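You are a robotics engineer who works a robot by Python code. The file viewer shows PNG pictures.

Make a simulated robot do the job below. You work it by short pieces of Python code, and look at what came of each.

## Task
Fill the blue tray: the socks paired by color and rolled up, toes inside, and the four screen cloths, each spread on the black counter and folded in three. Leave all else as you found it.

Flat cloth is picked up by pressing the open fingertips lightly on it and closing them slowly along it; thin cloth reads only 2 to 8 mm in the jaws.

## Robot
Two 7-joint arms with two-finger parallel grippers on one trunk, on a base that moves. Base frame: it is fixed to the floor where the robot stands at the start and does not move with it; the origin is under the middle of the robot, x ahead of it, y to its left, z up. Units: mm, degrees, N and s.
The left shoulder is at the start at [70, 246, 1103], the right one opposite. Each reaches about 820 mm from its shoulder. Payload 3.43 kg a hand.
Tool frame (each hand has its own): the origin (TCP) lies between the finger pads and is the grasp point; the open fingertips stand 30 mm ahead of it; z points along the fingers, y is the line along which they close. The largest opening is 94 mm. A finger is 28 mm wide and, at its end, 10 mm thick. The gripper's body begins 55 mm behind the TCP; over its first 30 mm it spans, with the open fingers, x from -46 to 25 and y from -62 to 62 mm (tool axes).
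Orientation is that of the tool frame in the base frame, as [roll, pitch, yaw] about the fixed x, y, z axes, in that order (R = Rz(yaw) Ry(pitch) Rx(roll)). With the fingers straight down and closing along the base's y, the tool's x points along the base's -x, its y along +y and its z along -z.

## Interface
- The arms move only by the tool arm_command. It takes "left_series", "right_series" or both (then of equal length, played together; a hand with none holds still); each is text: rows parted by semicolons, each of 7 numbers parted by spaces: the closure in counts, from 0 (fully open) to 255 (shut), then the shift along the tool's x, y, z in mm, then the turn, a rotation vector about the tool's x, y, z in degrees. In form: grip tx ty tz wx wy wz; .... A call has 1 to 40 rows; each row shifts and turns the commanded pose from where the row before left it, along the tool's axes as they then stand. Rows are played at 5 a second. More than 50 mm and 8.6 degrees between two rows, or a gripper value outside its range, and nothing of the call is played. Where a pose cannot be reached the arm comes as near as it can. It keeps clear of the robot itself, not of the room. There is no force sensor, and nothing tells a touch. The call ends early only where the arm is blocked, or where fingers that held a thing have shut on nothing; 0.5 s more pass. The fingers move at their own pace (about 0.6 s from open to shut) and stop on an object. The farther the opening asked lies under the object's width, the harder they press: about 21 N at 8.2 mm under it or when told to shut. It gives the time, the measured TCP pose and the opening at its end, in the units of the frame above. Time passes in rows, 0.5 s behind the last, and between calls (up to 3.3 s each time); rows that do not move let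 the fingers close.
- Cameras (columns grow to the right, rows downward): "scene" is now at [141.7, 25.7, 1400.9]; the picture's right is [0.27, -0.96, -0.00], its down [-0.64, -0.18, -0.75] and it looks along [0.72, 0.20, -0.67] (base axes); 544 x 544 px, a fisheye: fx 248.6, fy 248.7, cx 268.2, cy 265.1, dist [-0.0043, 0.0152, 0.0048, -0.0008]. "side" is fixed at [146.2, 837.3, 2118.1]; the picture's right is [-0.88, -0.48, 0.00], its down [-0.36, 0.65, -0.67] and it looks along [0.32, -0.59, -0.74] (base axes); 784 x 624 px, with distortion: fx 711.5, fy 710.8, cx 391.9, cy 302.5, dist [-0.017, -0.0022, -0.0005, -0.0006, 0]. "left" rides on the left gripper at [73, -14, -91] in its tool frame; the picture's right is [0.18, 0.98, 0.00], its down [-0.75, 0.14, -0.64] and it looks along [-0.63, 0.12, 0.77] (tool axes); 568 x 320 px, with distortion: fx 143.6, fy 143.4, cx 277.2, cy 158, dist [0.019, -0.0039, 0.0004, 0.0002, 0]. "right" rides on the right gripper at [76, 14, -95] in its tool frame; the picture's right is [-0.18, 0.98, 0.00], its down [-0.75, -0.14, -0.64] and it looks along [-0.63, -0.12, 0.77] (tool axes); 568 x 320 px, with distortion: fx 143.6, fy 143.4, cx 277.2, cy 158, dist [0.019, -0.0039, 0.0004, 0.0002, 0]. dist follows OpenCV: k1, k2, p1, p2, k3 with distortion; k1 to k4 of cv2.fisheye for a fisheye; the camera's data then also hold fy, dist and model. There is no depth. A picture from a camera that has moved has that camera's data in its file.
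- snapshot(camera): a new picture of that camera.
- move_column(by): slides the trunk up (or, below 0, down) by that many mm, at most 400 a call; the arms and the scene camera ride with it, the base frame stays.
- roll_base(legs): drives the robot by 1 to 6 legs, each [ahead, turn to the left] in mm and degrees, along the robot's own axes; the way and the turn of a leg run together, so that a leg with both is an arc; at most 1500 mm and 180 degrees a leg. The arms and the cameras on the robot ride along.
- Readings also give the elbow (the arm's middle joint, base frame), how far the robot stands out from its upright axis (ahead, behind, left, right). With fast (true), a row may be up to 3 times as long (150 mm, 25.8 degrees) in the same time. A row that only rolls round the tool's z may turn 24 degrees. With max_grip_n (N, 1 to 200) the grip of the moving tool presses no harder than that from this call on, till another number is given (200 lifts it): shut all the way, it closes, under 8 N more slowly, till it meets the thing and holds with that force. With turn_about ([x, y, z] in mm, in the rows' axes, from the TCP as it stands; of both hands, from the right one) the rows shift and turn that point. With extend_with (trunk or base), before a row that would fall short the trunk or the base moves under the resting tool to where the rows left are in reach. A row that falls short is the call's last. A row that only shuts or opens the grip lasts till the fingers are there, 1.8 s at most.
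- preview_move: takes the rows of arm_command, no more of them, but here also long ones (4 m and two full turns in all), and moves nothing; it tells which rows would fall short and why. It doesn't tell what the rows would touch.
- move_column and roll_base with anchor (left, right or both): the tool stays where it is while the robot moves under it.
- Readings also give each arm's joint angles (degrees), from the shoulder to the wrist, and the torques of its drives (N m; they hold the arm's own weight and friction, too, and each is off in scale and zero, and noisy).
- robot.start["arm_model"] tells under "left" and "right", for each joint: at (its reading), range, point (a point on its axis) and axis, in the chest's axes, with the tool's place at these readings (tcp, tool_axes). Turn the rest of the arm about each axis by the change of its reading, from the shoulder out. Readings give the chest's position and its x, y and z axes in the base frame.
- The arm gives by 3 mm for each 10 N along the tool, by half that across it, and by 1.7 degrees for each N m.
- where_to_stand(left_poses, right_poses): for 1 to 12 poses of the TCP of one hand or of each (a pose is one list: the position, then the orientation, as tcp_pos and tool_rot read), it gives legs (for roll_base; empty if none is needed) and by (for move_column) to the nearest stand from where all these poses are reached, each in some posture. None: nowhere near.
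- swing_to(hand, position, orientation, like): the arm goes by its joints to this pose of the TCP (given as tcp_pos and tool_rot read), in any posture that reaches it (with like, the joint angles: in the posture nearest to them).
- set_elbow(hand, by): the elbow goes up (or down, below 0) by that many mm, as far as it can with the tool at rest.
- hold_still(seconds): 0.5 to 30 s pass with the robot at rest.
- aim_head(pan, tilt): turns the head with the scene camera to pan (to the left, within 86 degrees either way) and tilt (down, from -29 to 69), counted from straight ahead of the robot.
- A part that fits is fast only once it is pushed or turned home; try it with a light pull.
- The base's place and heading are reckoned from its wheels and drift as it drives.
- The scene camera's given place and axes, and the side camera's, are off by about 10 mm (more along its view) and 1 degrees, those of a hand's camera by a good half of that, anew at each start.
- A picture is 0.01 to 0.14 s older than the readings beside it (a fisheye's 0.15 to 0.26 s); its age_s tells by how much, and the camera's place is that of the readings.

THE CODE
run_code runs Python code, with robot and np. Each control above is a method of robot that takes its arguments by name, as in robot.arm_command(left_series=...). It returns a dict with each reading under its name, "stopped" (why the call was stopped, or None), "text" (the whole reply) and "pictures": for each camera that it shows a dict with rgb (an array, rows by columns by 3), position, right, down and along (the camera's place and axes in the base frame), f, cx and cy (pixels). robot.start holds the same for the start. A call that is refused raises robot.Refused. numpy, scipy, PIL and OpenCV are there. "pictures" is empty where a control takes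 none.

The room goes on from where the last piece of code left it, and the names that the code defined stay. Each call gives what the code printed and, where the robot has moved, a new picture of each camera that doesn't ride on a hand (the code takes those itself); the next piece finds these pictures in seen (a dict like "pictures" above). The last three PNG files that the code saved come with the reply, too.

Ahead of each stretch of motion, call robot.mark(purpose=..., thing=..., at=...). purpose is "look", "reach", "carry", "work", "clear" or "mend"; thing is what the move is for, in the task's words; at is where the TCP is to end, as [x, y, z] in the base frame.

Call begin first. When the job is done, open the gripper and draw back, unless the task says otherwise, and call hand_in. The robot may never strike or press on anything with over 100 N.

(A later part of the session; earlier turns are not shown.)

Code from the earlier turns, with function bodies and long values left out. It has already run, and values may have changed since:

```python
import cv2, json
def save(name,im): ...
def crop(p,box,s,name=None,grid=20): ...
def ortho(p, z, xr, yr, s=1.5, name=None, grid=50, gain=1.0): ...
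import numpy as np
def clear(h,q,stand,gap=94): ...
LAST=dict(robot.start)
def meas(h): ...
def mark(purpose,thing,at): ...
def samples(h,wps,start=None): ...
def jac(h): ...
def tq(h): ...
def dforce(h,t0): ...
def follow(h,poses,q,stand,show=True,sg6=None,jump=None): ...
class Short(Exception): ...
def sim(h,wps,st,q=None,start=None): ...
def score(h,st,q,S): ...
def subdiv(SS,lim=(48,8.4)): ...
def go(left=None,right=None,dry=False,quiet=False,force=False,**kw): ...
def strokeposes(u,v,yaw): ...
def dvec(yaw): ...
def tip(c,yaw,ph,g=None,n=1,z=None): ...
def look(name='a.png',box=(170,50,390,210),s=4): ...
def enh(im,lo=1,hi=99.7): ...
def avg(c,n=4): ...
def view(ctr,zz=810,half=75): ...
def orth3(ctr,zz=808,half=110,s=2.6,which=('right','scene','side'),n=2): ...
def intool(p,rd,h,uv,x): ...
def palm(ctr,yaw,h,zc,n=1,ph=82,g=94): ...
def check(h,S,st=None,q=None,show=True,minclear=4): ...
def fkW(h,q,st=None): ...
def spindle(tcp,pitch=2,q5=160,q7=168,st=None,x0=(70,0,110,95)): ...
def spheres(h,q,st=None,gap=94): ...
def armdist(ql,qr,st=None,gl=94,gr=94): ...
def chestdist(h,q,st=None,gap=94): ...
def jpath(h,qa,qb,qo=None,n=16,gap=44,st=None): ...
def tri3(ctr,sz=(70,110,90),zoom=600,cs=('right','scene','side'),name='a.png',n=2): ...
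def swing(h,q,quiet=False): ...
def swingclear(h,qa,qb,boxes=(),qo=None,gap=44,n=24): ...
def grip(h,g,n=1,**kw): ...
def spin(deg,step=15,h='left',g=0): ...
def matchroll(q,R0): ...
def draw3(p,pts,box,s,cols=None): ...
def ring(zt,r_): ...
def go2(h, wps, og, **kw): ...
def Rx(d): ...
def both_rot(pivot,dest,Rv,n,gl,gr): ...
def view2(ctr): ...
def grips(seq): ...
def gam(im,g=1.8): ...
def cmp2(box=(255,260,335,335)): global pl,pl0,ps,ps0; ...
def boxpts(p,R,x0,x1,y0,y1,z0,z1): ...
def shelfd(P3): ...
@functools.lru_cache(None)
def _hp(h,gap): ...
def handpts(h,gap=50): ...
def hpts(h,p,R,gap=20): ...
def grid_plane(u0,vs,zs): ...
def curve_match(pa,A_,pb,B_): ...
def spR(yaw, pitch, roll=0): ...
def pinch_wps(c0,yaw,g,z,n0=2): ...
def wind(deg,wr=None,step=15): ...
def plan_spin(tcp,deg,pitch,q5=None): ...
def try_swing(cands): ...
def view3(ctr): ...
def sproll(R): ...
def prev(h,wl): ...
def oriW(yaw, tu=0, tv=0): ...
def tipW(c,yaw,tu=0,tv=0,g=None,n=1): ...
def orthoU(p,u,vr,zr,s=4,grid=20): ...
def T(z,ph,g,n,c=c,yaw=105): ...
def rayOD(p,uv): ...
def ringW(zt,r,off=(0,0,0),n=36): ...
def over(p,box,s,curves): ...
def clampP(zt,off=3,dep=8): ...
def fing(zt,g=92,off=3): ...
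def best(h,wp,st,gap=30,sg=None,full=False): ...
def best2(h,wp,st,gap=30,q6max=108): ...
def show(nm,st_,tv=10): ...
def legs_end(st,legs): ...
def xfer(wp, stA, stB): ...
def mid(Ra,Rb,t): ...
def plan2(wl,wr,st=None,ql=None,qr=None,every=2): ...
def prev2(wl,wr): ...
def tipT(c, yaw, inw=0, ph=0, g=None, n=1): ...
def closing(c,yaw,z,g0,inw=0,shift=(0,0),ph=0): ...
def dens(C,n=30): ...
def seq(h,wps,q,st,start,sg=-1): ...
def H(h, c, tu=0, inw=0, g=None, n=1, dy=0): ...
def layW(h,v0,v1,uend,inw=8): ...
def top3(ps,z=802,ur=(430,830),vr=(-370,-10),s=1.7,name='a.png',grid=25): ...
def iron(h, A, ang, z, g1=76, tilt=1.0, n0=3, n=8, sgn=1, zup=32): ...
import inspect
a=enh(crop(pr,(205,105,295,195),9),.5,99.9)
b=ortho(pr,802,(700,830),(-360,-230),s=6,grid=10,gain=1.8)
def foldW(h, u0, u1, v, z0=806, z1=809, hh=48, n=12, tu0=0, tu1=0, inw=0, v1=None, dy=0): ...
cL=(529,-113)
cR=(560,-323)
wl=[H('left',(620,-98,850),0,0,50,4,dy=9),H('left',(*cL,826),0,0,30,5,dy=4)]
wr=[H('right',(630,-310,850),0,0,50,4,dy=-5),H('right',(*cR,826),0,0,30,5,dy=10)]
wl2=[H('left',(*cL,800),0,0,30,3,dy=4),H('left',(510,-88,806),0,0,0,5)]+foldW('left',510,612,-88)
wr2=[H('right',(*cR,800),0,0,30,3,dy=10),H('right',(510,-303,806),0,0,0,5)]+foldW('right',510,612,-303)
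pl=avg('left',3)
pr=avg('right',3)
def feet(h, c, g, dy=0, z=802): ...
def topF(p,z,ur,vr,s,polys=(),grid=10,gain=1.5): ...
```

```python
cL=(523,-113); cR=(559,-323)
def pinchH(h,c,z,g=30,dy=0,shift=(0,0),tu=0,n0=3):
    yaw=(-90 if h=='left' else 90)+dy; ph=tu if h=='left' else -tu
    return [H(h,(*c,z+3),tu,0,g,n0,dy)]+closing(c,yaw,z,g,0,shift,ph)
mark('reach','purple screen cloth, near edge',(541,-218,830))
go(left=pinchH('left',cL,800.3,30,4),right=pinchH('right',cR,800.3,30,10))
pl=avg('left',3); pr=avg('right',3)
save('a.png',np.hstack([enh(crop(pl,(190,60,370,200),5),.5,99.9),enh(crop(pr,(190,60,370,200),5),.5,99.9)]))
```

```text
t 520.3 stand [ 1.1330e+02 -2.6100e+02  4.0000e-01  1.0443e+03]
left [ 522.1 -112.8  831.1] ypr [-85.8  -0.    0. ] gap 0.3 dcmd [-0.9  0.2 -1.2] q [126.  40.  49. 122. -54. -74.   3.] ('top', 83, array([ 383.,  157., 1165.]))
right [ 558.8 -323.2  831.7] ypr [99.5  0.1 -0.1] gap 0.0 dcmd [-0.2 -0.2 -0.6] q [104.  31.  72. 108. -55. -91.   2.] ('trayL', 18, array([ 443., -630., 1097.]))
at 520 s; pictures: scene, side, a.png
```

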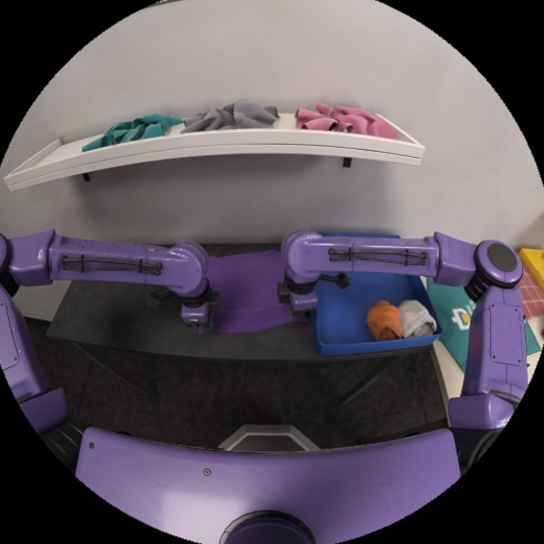

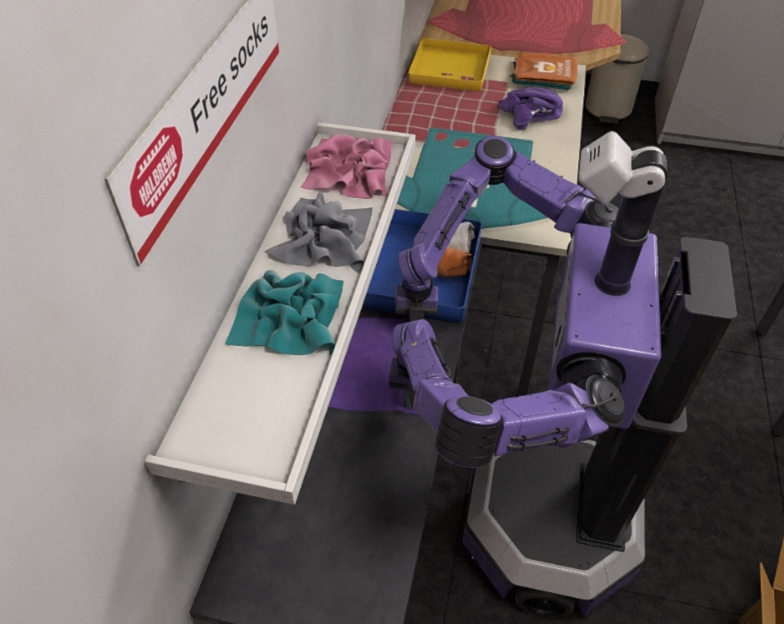

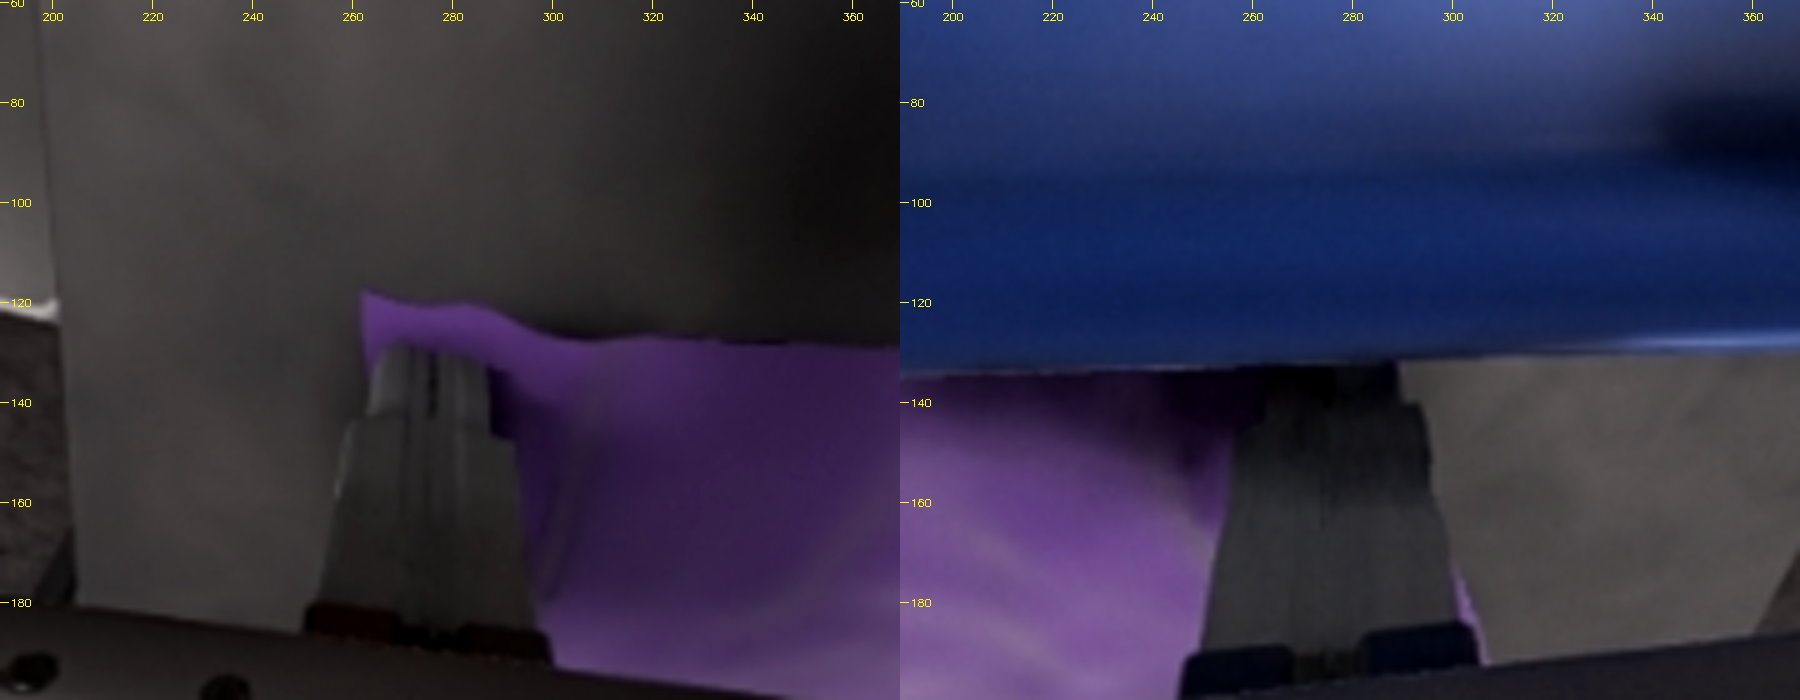

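```python
pl=avg('left',6); pr=avg('right',6); sc=avg('scene',6); sd=avg('side',4)
save('a.png',np.hstack([topF(pl,802,(470,620),(-190,-50),5,feet('left',cL,0,4)),topF(pr,802,(470,620),(-380,-240),5,feet('right',cR,0,10))]))
save('b.png',enh(crop(sc,(170,240,330,350),10),.5,99.5))
save('c.png',np.vstack([enh(cv2.resize(pl['rgb'],None,fx=2.5,fy=2.5)[100:700],.5,99),enh(cv2.resize(pr['rgb'],None,fx=2.5,fy=2.5)[100:700],.5,99)]))
print(LAST['left_tcp_pos'] if 'left_tcp_pos' in LAST else list(LAST.keys()))
```

```text
[533.7, 43.8, 831.1]
at 520 s; pictures: a.png, b.png, c.png
```

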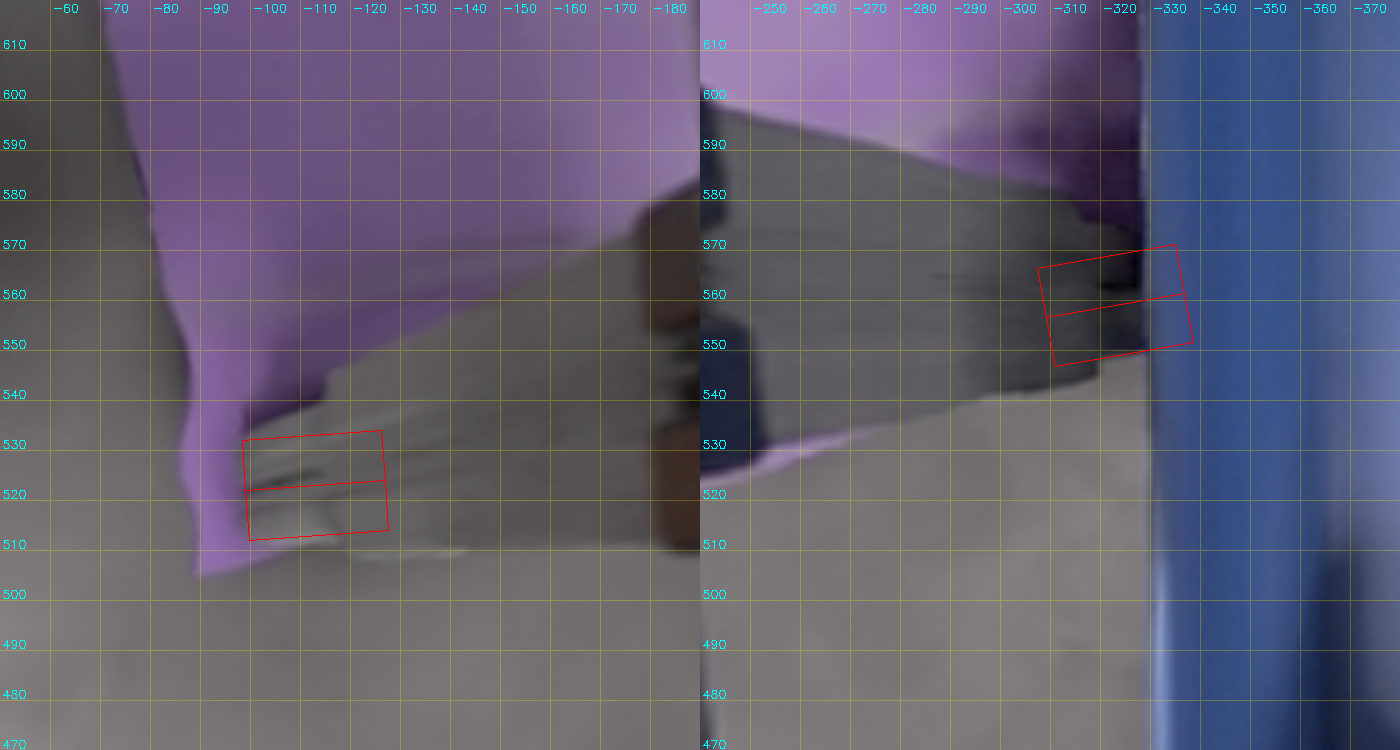

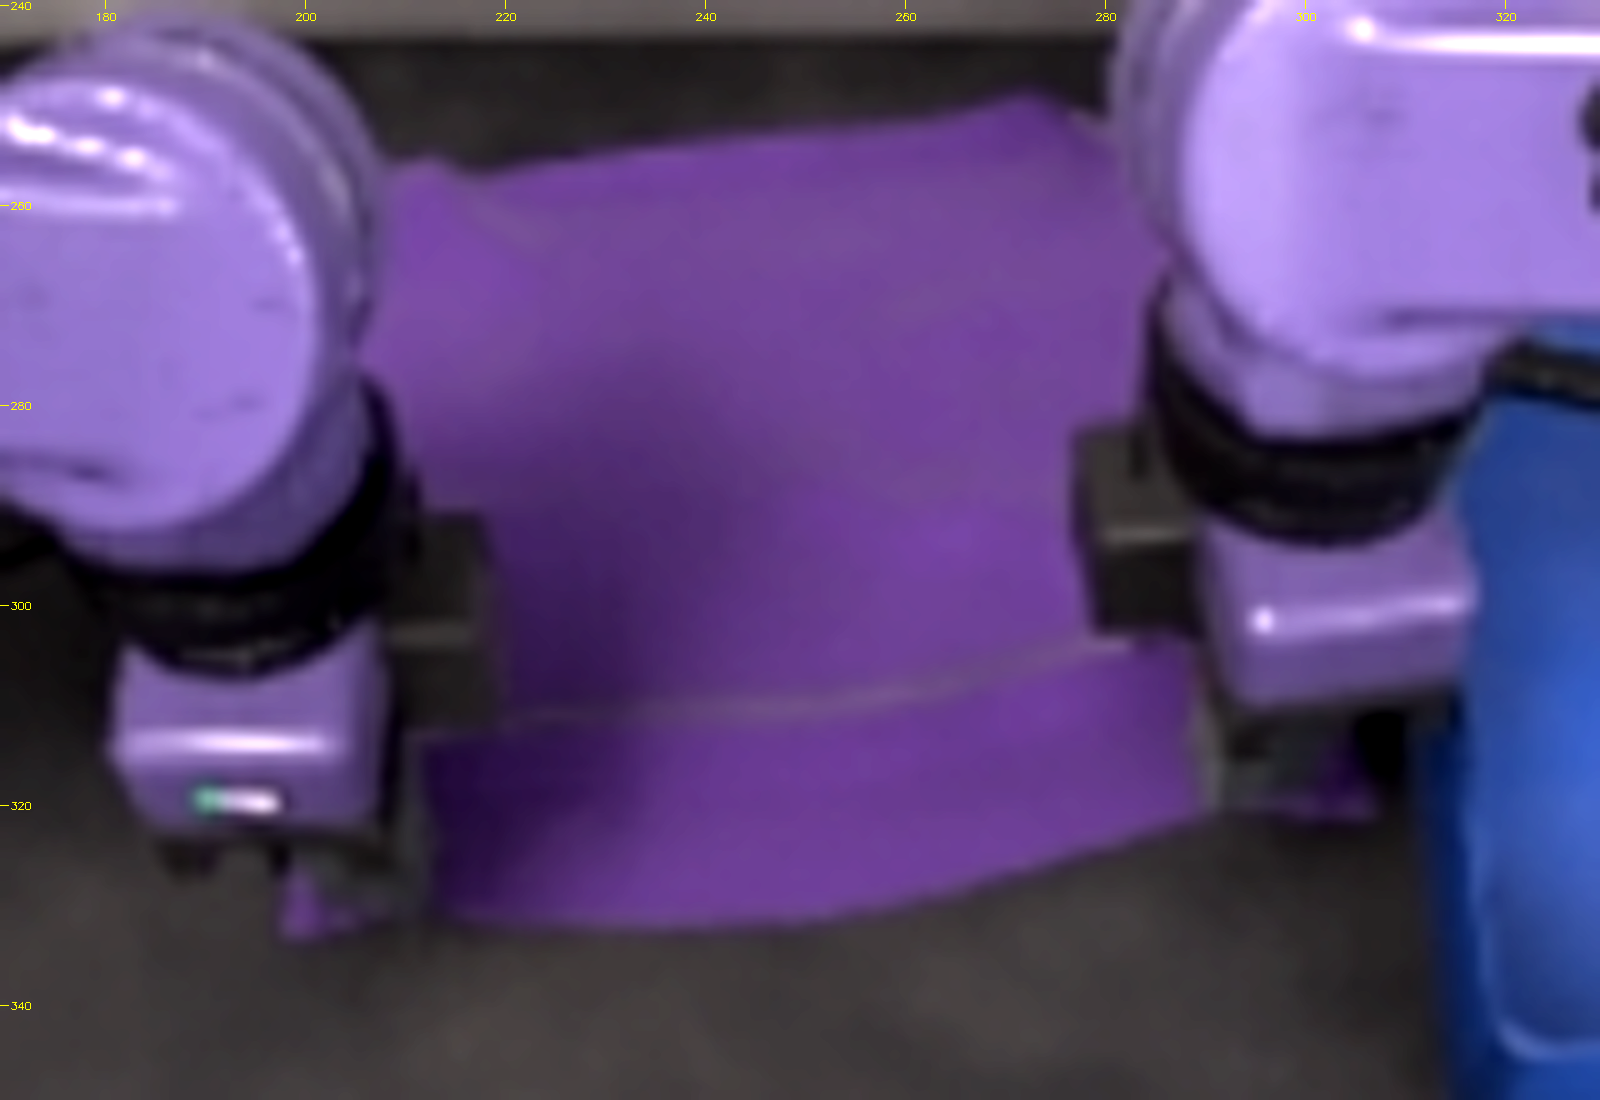

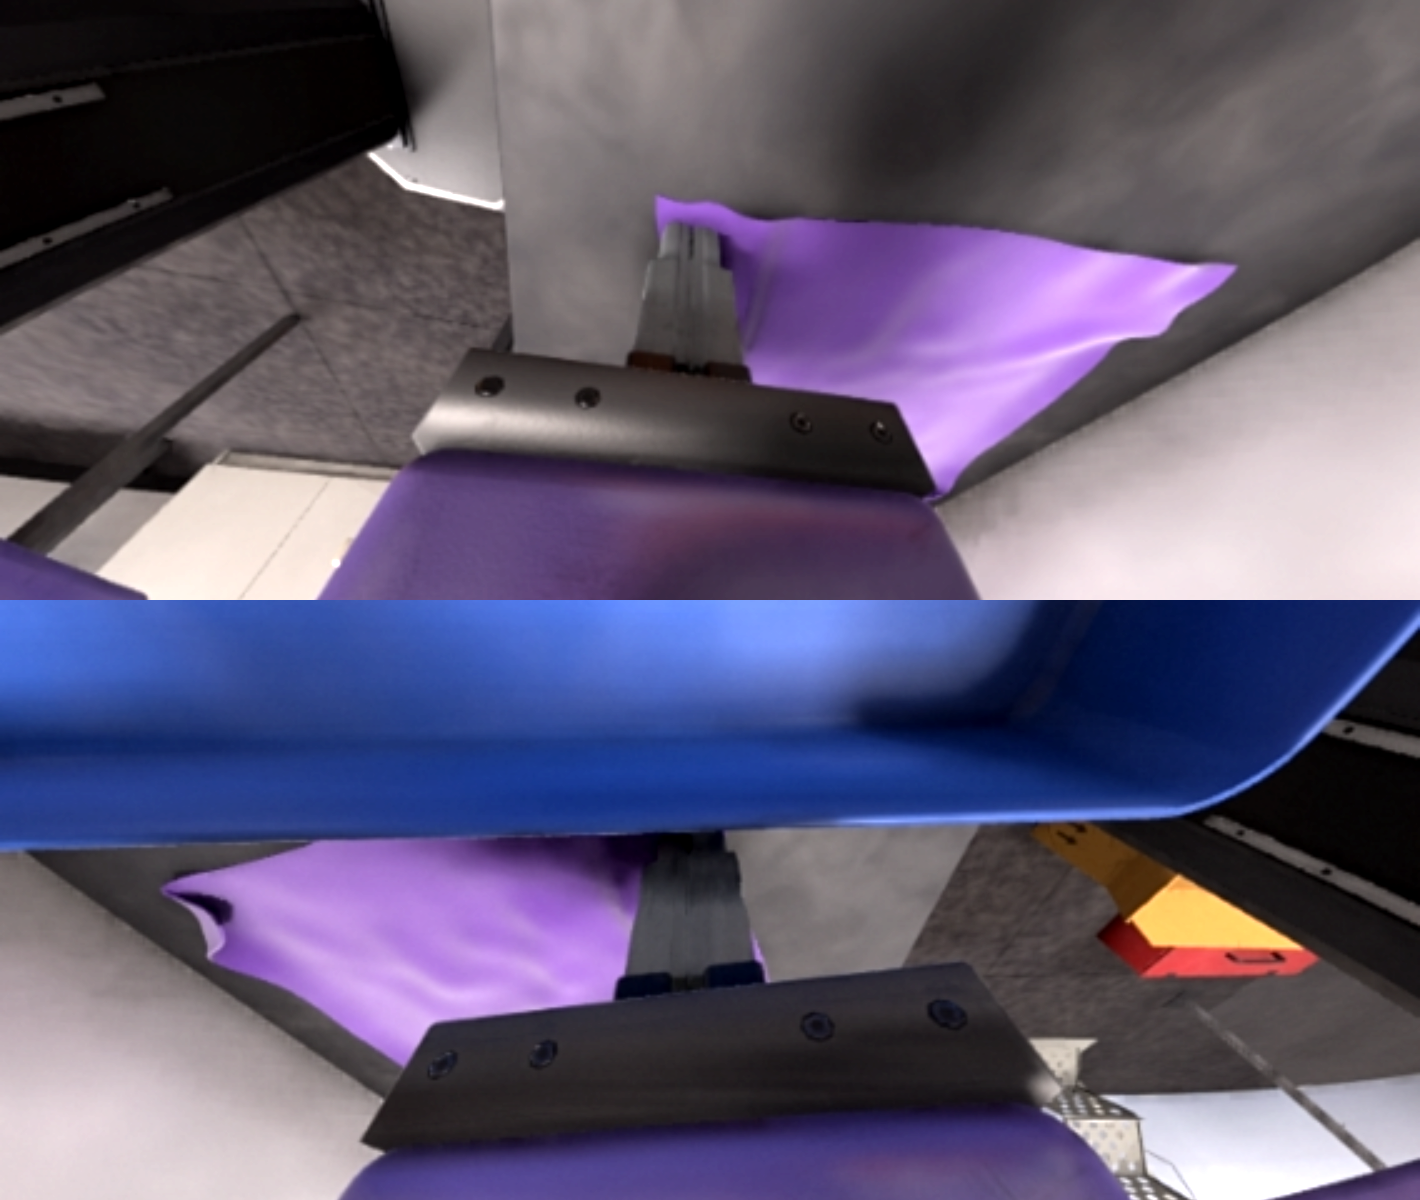

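```python
def E(a): a=np.radians(a); return np.array([np.cos(a),np.sin(a)])
def creaseClose(h,P,a,sg,z,g=44):
    # P crease point, a: direction of the cloth's length, sg=+1: body lies toward +e; the inner finger stays put
    e=sg*E(a); P=np.array(P,float)
    return [H(h,(*(P+e*(g-14)/2),z+.3),0,0,14,7,a),H(h,(*(P+e*(g/2-3)),z+.8),0,0,0,1,a),H(h,(*(P+e*(g/2-1)),z+1.2),0,0,0,1,a),H(h,(*(P+e*(g/2-1)),z+2.2),0,0,0,2,a)]
def underUp(h,P,a,sg,hang,g=44,lean=15,z0=800,extra=16):
    e=sg*E(a); B=np.array(P,float)+e*(g/2-1); W=lambda d,z,t,n:H(h,(*(B+e*d),z0+z),sg*t,0,0,n,a)
    return [W(.22*hang,.45*hang,lean*.3,3),W(.62*hang,.95*hang,lean*.7,3),W(hang+extra+4,hang+extra,lean,4)]
def underDown(h,P,a,sg,hang,g=44,lean=15,lean1=25,z0=800,zend=9,dend=0):
    e=sg*E(a); B=np.array(P,float)+e*(g/2-1); W=lambda d,z,t,n:H(h,(*(B+e*d),z0+z),sg*t,0,0,n,a)
    return [W(hang+4,hang+3,lean,3),W(.72*hang,.83*hang,lean,3),W(.36*hang,.5*hang,(lean+lean1)/2,3),W(dend+2,zend,lean1,4)]
a1=8.5; PL=np.array([582.5,-101]); PR=np.array([619,-319.])
wl=[H('left',(530,-111,822),0,0,10,2,4),H('left',(570,-103,824),0,0,44,3,a1),H('left',(*PL,808),0,0,44,2,a1),H('left',(*PL,798.8),0,0,44,3,a1)]
wr=[H('right',(566,-322,822),0,0,10,2,10),H('right',(607,-320,824),0,0,44,3,a1),H('right',(*PR,808),0,0,44,2,a1),H('right',(*PR,798.6),0,0,44,3,a1)]
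al=creaseClose('left',PL,a1,1,798.8)+underUp('left',PL,a1,1,60)+underDown('left',PL,a1,1,60)
ar=creaseClose('right',PR,a1,1,798.6)+underUp('right',PR,a1,1,60)+underDown('right',PR,a1,1,60)
_=plan2(wl+al,wr+ar,every=3)
```

```text
0 [ 526. -112.  843.] (array([127,  40,  49, 122, -51, -75,   2]), ('top', 95)) | [ 562. -323.  843.] (array([105,  31,  72, 107, -53, -91,   1]), ('trayL', 18)) 97
3 [ 557. -105.  854.] (array([125,  40,  51, 115, -48, -79,   1]), ('rimF', 89)) | [ 594. -321.  854.] (array([104,  28,  74, 100, -51, -95,  -2]), ('trayL', 18)) 102
6 [ 582. -101.  838.] (array([122,  38,  51, 109, -49, -78,  -1]), ('top', 90)) | [ 619. -319.  838.] (array([101,  26,  74,  93, -52, -94,  -5]), ('trayL', 19)) 105
9 [ 582. -101.  829.] (array([122,  37,  49, 109, -50, -76,  -2]), ('top', 81)) | [ 619. -319.  829.] (array([101,  25,  72,  93, -53, -92,  -6]), ('trayL', 19)) 105
12 [ 586. -100.  829.] (array([122,  36,  48, 108, -49, -75,  -3]), ('top', 81)) | [ 623. -318.  829.] (array([102,  25,  71,  92, -52, -91,  -7]), ('trayL', 20)) 105
15 [594. -99. 829.] (array([123,  35,  46, 107, -47, -73,  -6]), ('top', 81)) | [ 631. -317.  829.] (array([103,  23,  70,  90, -51, -90,  -9]), ('trayL', 22)) 105
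18 [603. -98. 830.] (array([124,  33,  45, 104, -45, -72,  -8]), ('top', 82)) | [ 640. -316.  830.] (array([104,  22,  68,  87, -49, -89, -11]), ('trayL', 25)) 105
21 [605. -98. 836.] (array([126,  33,  44, 105, -46, -71,  -8]), ('rimF', 83)) | [ 642. -316.  836.] (array([105,  22,  68,  88, -50, -88, -11]), ('trayL', 25)) 105
24 [620. -95. 867.] (array([130,  32,  44, 106, -47, -71,  -7]), ('rimF', 64)) | [ 656. -313.  867.] (array([110,  22,  67,  89, -51, -85, -11]), ('trayL', 28)) 105
27 [645. -92. 893.] (array([132,  32,  44, 103, -50, -71,  -7]), ('rimF', 44)) | [ 682. -310.  893.] (array([110,  21,  70,  86, -55, -86, -12]), ('trayL', 33)) 105
30 [675. -87. 905.] (array([132,  30,  44,  98, -51, -70, -10]), ('rimF', 31)) | [ 711. -305.  905.] (array([110,  19,  70,  80, -56, -84, -15]), ('rimF', 33)) 105
33 [659. -90. 892.] (array([132,  31,  43, 103, -53, -68,  -7]), ('rimF', 46)) | [ 695. -308.  892.] (array([110,  21,  68,  85, -58, -82, -13]), ('trayL', 35)) 105
36 [638. -93. 879.] (array([133,  32,  42, 108, -56, -65,  -4]), ('rimF', 62)) | [ 675. -311.  879.] (array([112,  23,  66,  91, -60, -79, -10]), ('trayL', 32)) 105
39 [614. -96. 858.] (array([135,  32,  39, 117, -70, -60,   7]), ('top', 89)) | [ 651. -314.  858.] (array([113,  26,  63, 102, -71, -72,  -3]), ('trayL', 27)) 105
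42 [596. -99. 840.] (array([135,  31,  37, 123, -81, -57,  18]), ('top', 65)) | [ 633. -317.  840.] (array([114,  27,  59, 109, -81, -68,   5]), ('trayL', 10)) 105
43 [593. -99. 836.] (array([136,  31,  36, 124, -84, -56,  21]), ('top', 60)) | [ 629. -317.  836.] (array([115,  27,  58, 110, -83, -67,   7]), ('trayL', 5)) 105
at 520 s; pictures: none, as the robot has not moved
```

```python
mark('mend','purple screen cloth, first crease',(600,-210,829))
go(left=wl,right=wr)
pl=avg('left',3); pr=avg('right',3)
save('a.png',np.hstack([topF(pl,802,(490,690),(-190,-50),4.5,feet('left',PL,44,a1)),topF(pr,802,(490,690),(-380,-240),4.5,feet('right',PR,44,a1))]))
```

```text
t 522.7 stand [ 1.1230e+02 -2.6120e+02  4.0000e-01  1.0451e+03]
left [ 581.4 -100.   830.6] ypr [-81.3  -0.    0.1] gap 44.0 dcmd [-1.1  1.   1.8] q [122.  38.  49. 110. -50. -76.  -2.] ('top', 82, array([ 397.,  145., 1157.]))
right [ 618.7 -319.8  831.4] ypr [98.2  0.  -0.2] gap 44.0 dcmd [-0.3 -0.8  2.8] q [100.  26.  74.  93. -54. -93.  -5.] ('trayL', 18, array([ 454., -606., 1086.]))
at 523 s; pictures: scene, side, a.png
```

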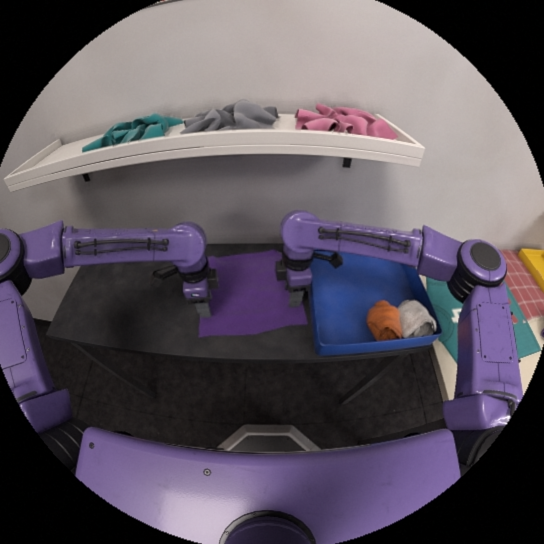

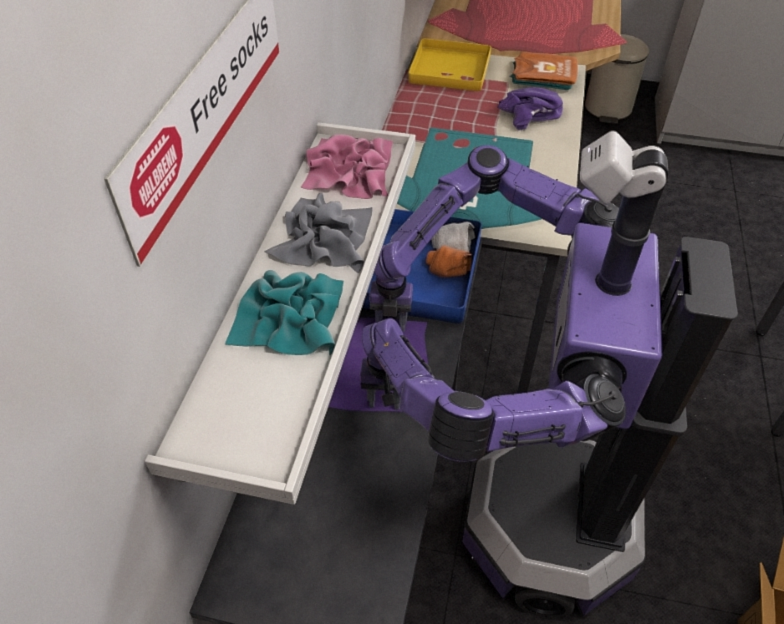

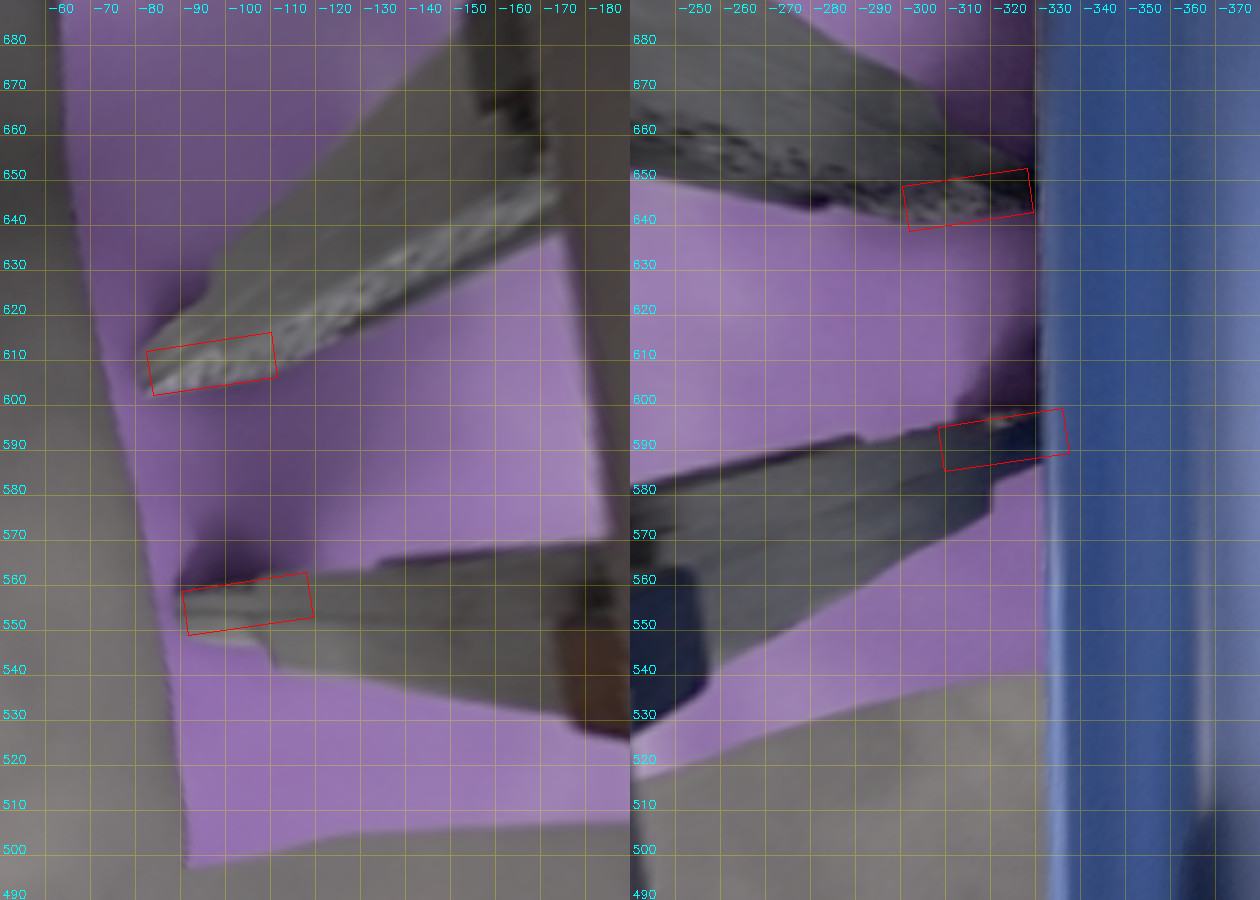

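```python
mark('work','purple screen cloth, pinch first crease',(622,-207,831))
go(left=creaseClose('left',PL,a1,1,799.2),right=creaseClose('right',PR,a1,1,799.4))
pl=avg('left',3); pr=avg('right',3); sc=avg('scene',4)
save('a.png',np.hstack([enh(crop(pl,(190,60,370,200),5),.5,99.9),enh(crop(pr,(190,60,370,200),5),.5,99.9)]))
save('b.png',enh(crop(sc,(170,240,330,350),8),.5,99.5))
```

```text
t 525.5 stand [ 1.1290e+02 -2.6100e+02  4.0000e-01  1.0445e+03]
left [602.3 -97.3 830.7] ypr [-81.4   0.2   0. ] gap 2.4 dcmd [-1.   0.6 -0.7] q [119.  37.  51. 105. -49. -78.  -4.] ('top', 83, array([ 404.,  142., 1149.]))
right [ 639.3 -316.7  831.6] ypr [98.1  0.1 -0.2] gap 2.4 dcmd [-0.4 -0.8  0. ] q [100.  24.  74.  88. -52. -94.  -8.] ('trayL', 24, array([ 459., -594., 1083.]))
at 526 s; pictures: scene, side, a.png, b.png
```

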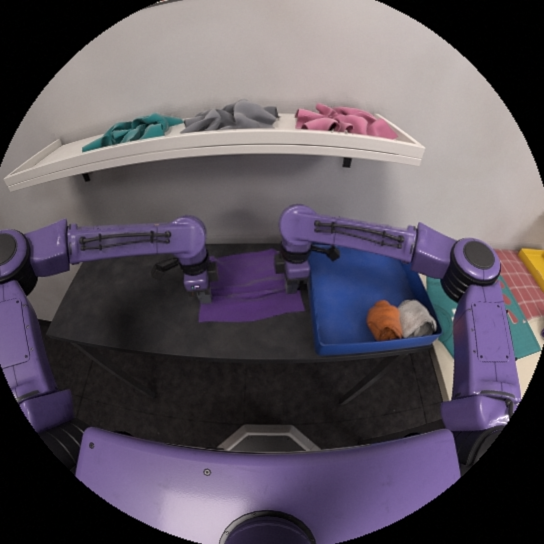

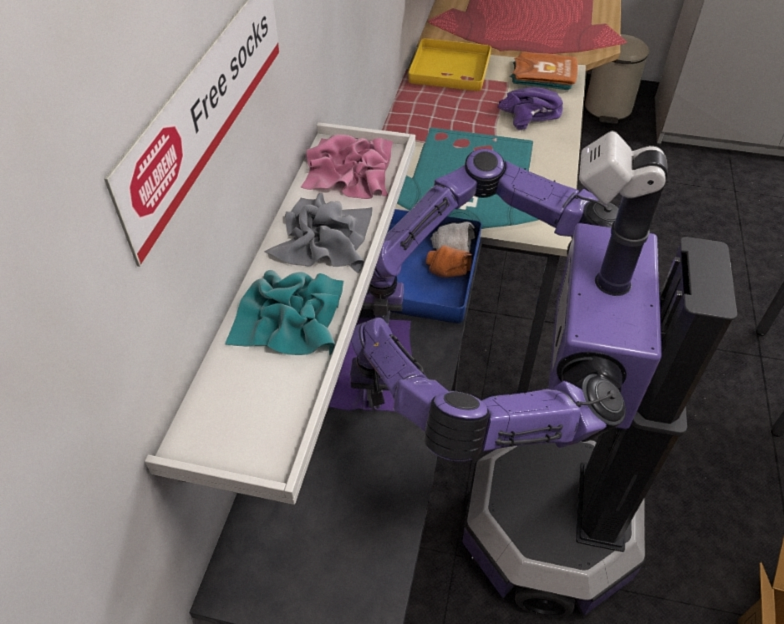

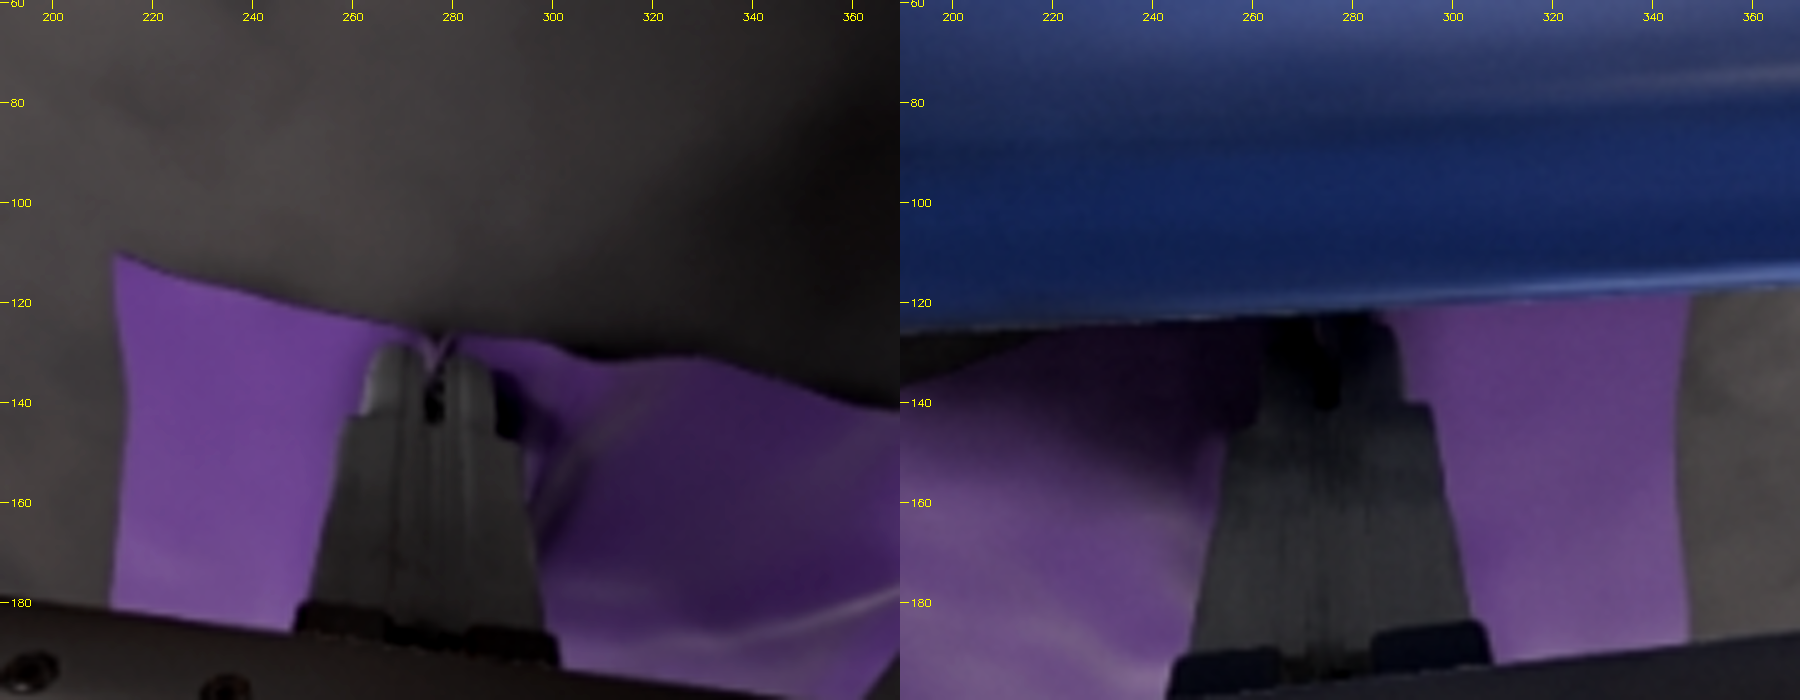

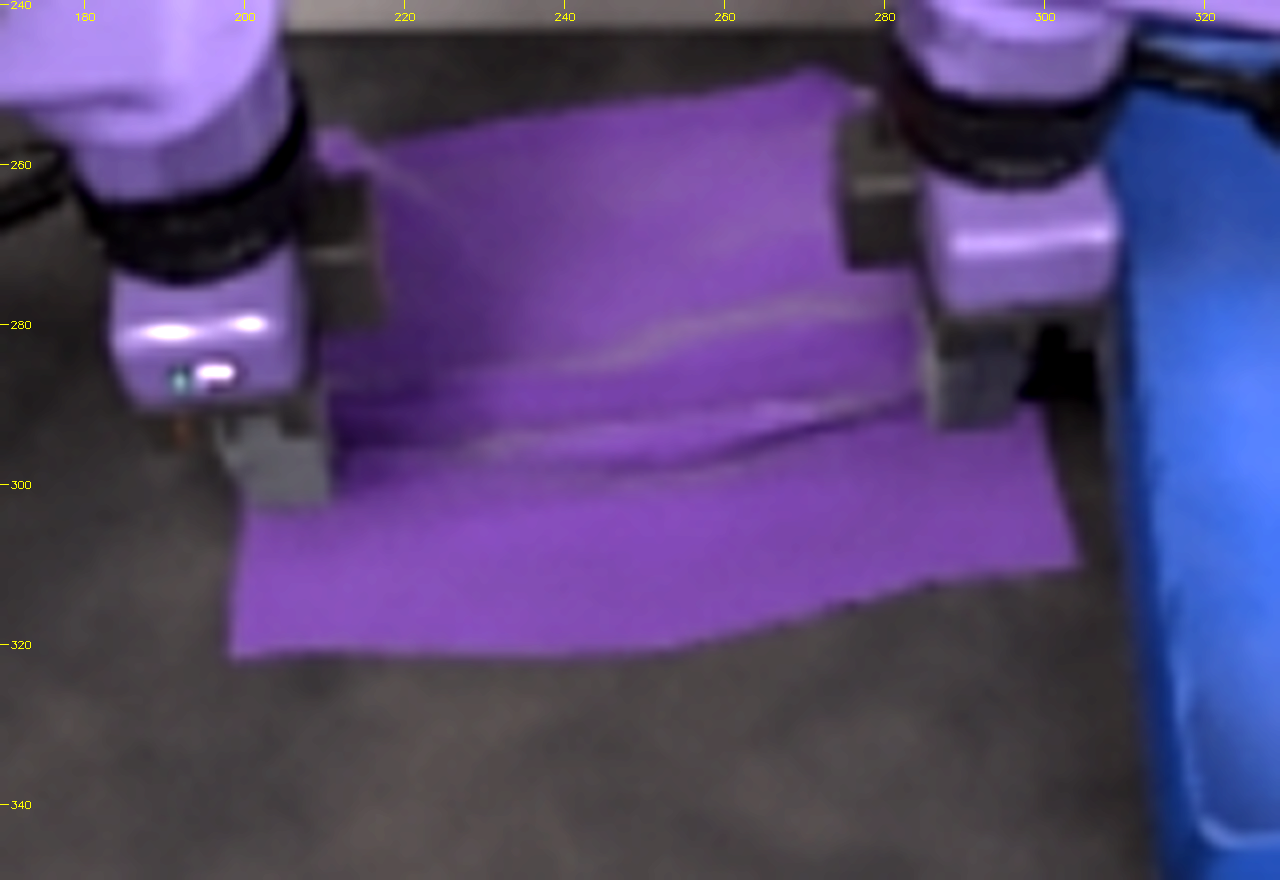

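```python
pl=avg('left',5); pr=avg('right',5)
BL=meas('left')[0][:2]; BR=meas('right')[0][:2]
save('a.png',np.hstack([topF(pl,802,(510,790),(-170,-30),3.5,feet('left',BL,2,a1)),topF(sc,802,(510,790),(-370,-130),3.5),topF(pr,802,(510,790),(-370,-230),3.5,feet('right',BR,2,a1))]))
save('b.png',np.hstack([enh(crop(pl,(250,110,310,160),14),.5,99),enh(crop(pr,(250,110,310,160),14),.5,90)]))
```

```text
at 526 s; pictures: a.png, b.png
```

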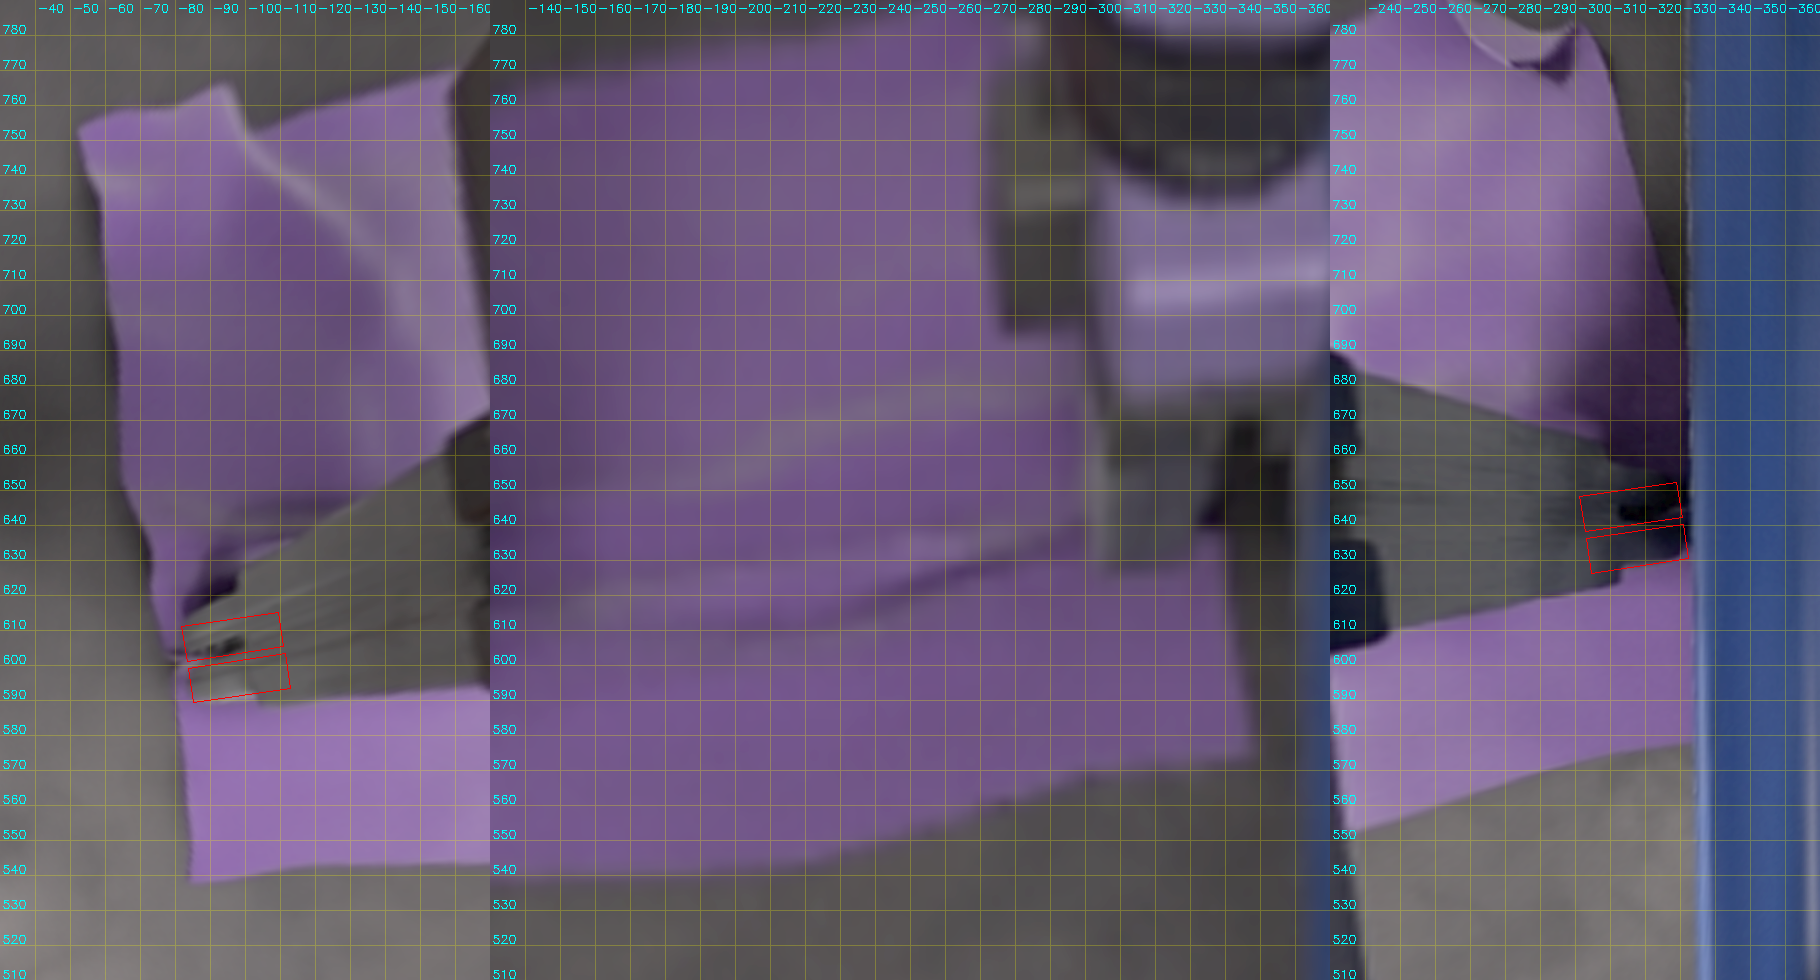

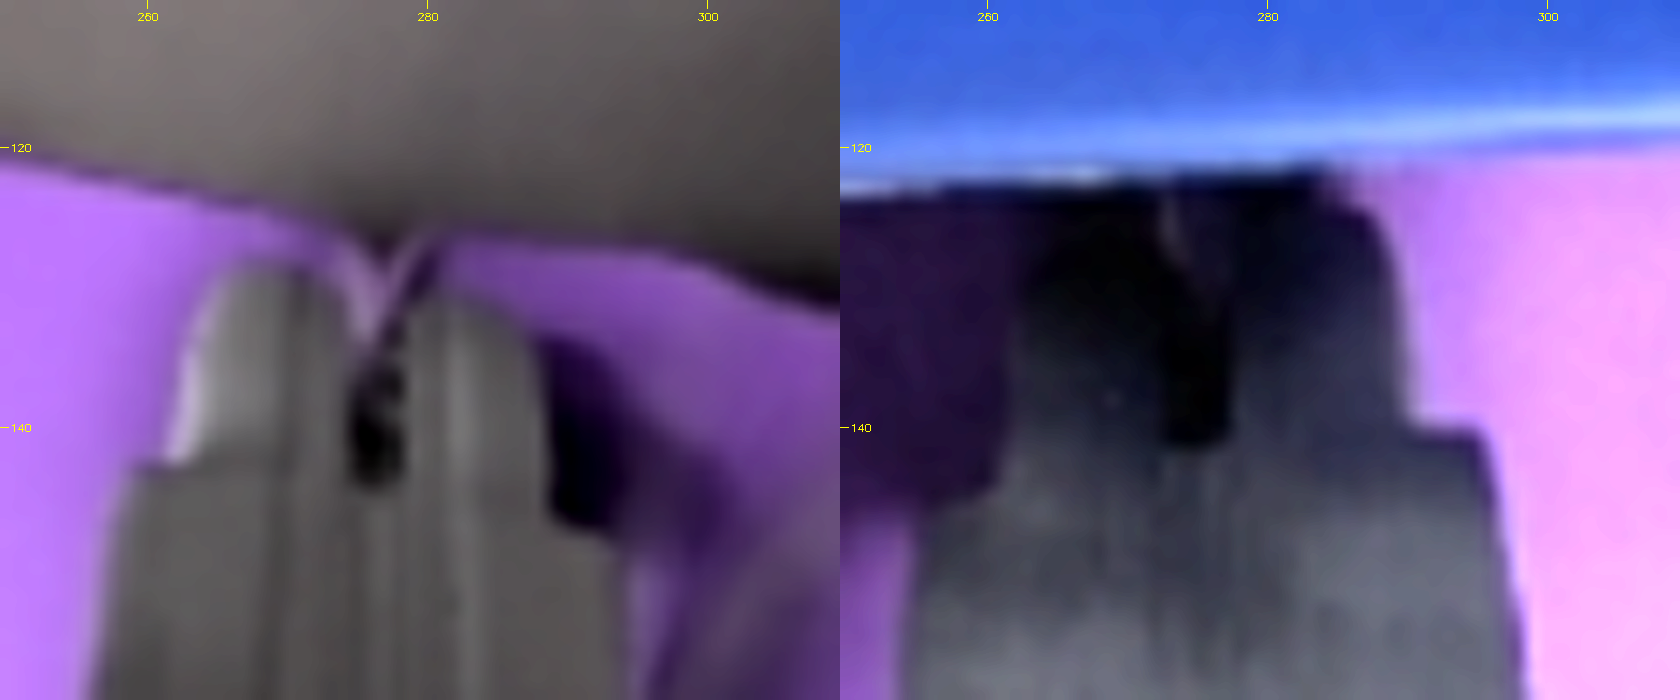

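```python
def nrm(a): return np.array([-np.sin(np.radians(a)),np.cos(np.radians(a))])
PL2=PL+1.5*nrm(a1); PR2=PR-1.5*nrm(a1)
mark('work','purple screen cloth, fold first third under',(700,-195,905))
go(left=underUp('left',PL2,a1,1,61,lean=10),right=underUp('right',PR2,a1,1,61,lean=10))
pl=avg('left',3); pr=avg('right',3); sc=avg('scene',4)
save('a.png',np.hstack([enh(crop(pl,(170,60,390,220),4),.5,99.9),enh(crop(pr,(170,60,390,220),4),.5,99.9)]))
save('b.png',enh(crop(sc,(170,220,330,330),8),.5,99.5))
```

```text
t 528.1 stand [ 1.1350e+02 -2.6100e+02  4.0000e-01  1.0444e+03]
left [677.6 -84.3 904.7] ypr [-81.1   0.2   9.8] gap 2.4 dcmd [-0.4  0.9 -1.8] q [123.  34.  54.  93. -48. -82.  -8.] ('rimF', 28, array([ 402.,  130., 1168.]))
right [ 715.2 -307.2  906. ] ypr [98.3 -0.  -9.9] gap 2.4 dcmd [ 0.2 -1.  -0.5] q [104.  18.  78.  73. -54. -96. -14.] ('shelf', 29, array([ 463., -566., 1106.]))
at 528 s; pictures: scene, side, a.png, b.png
```

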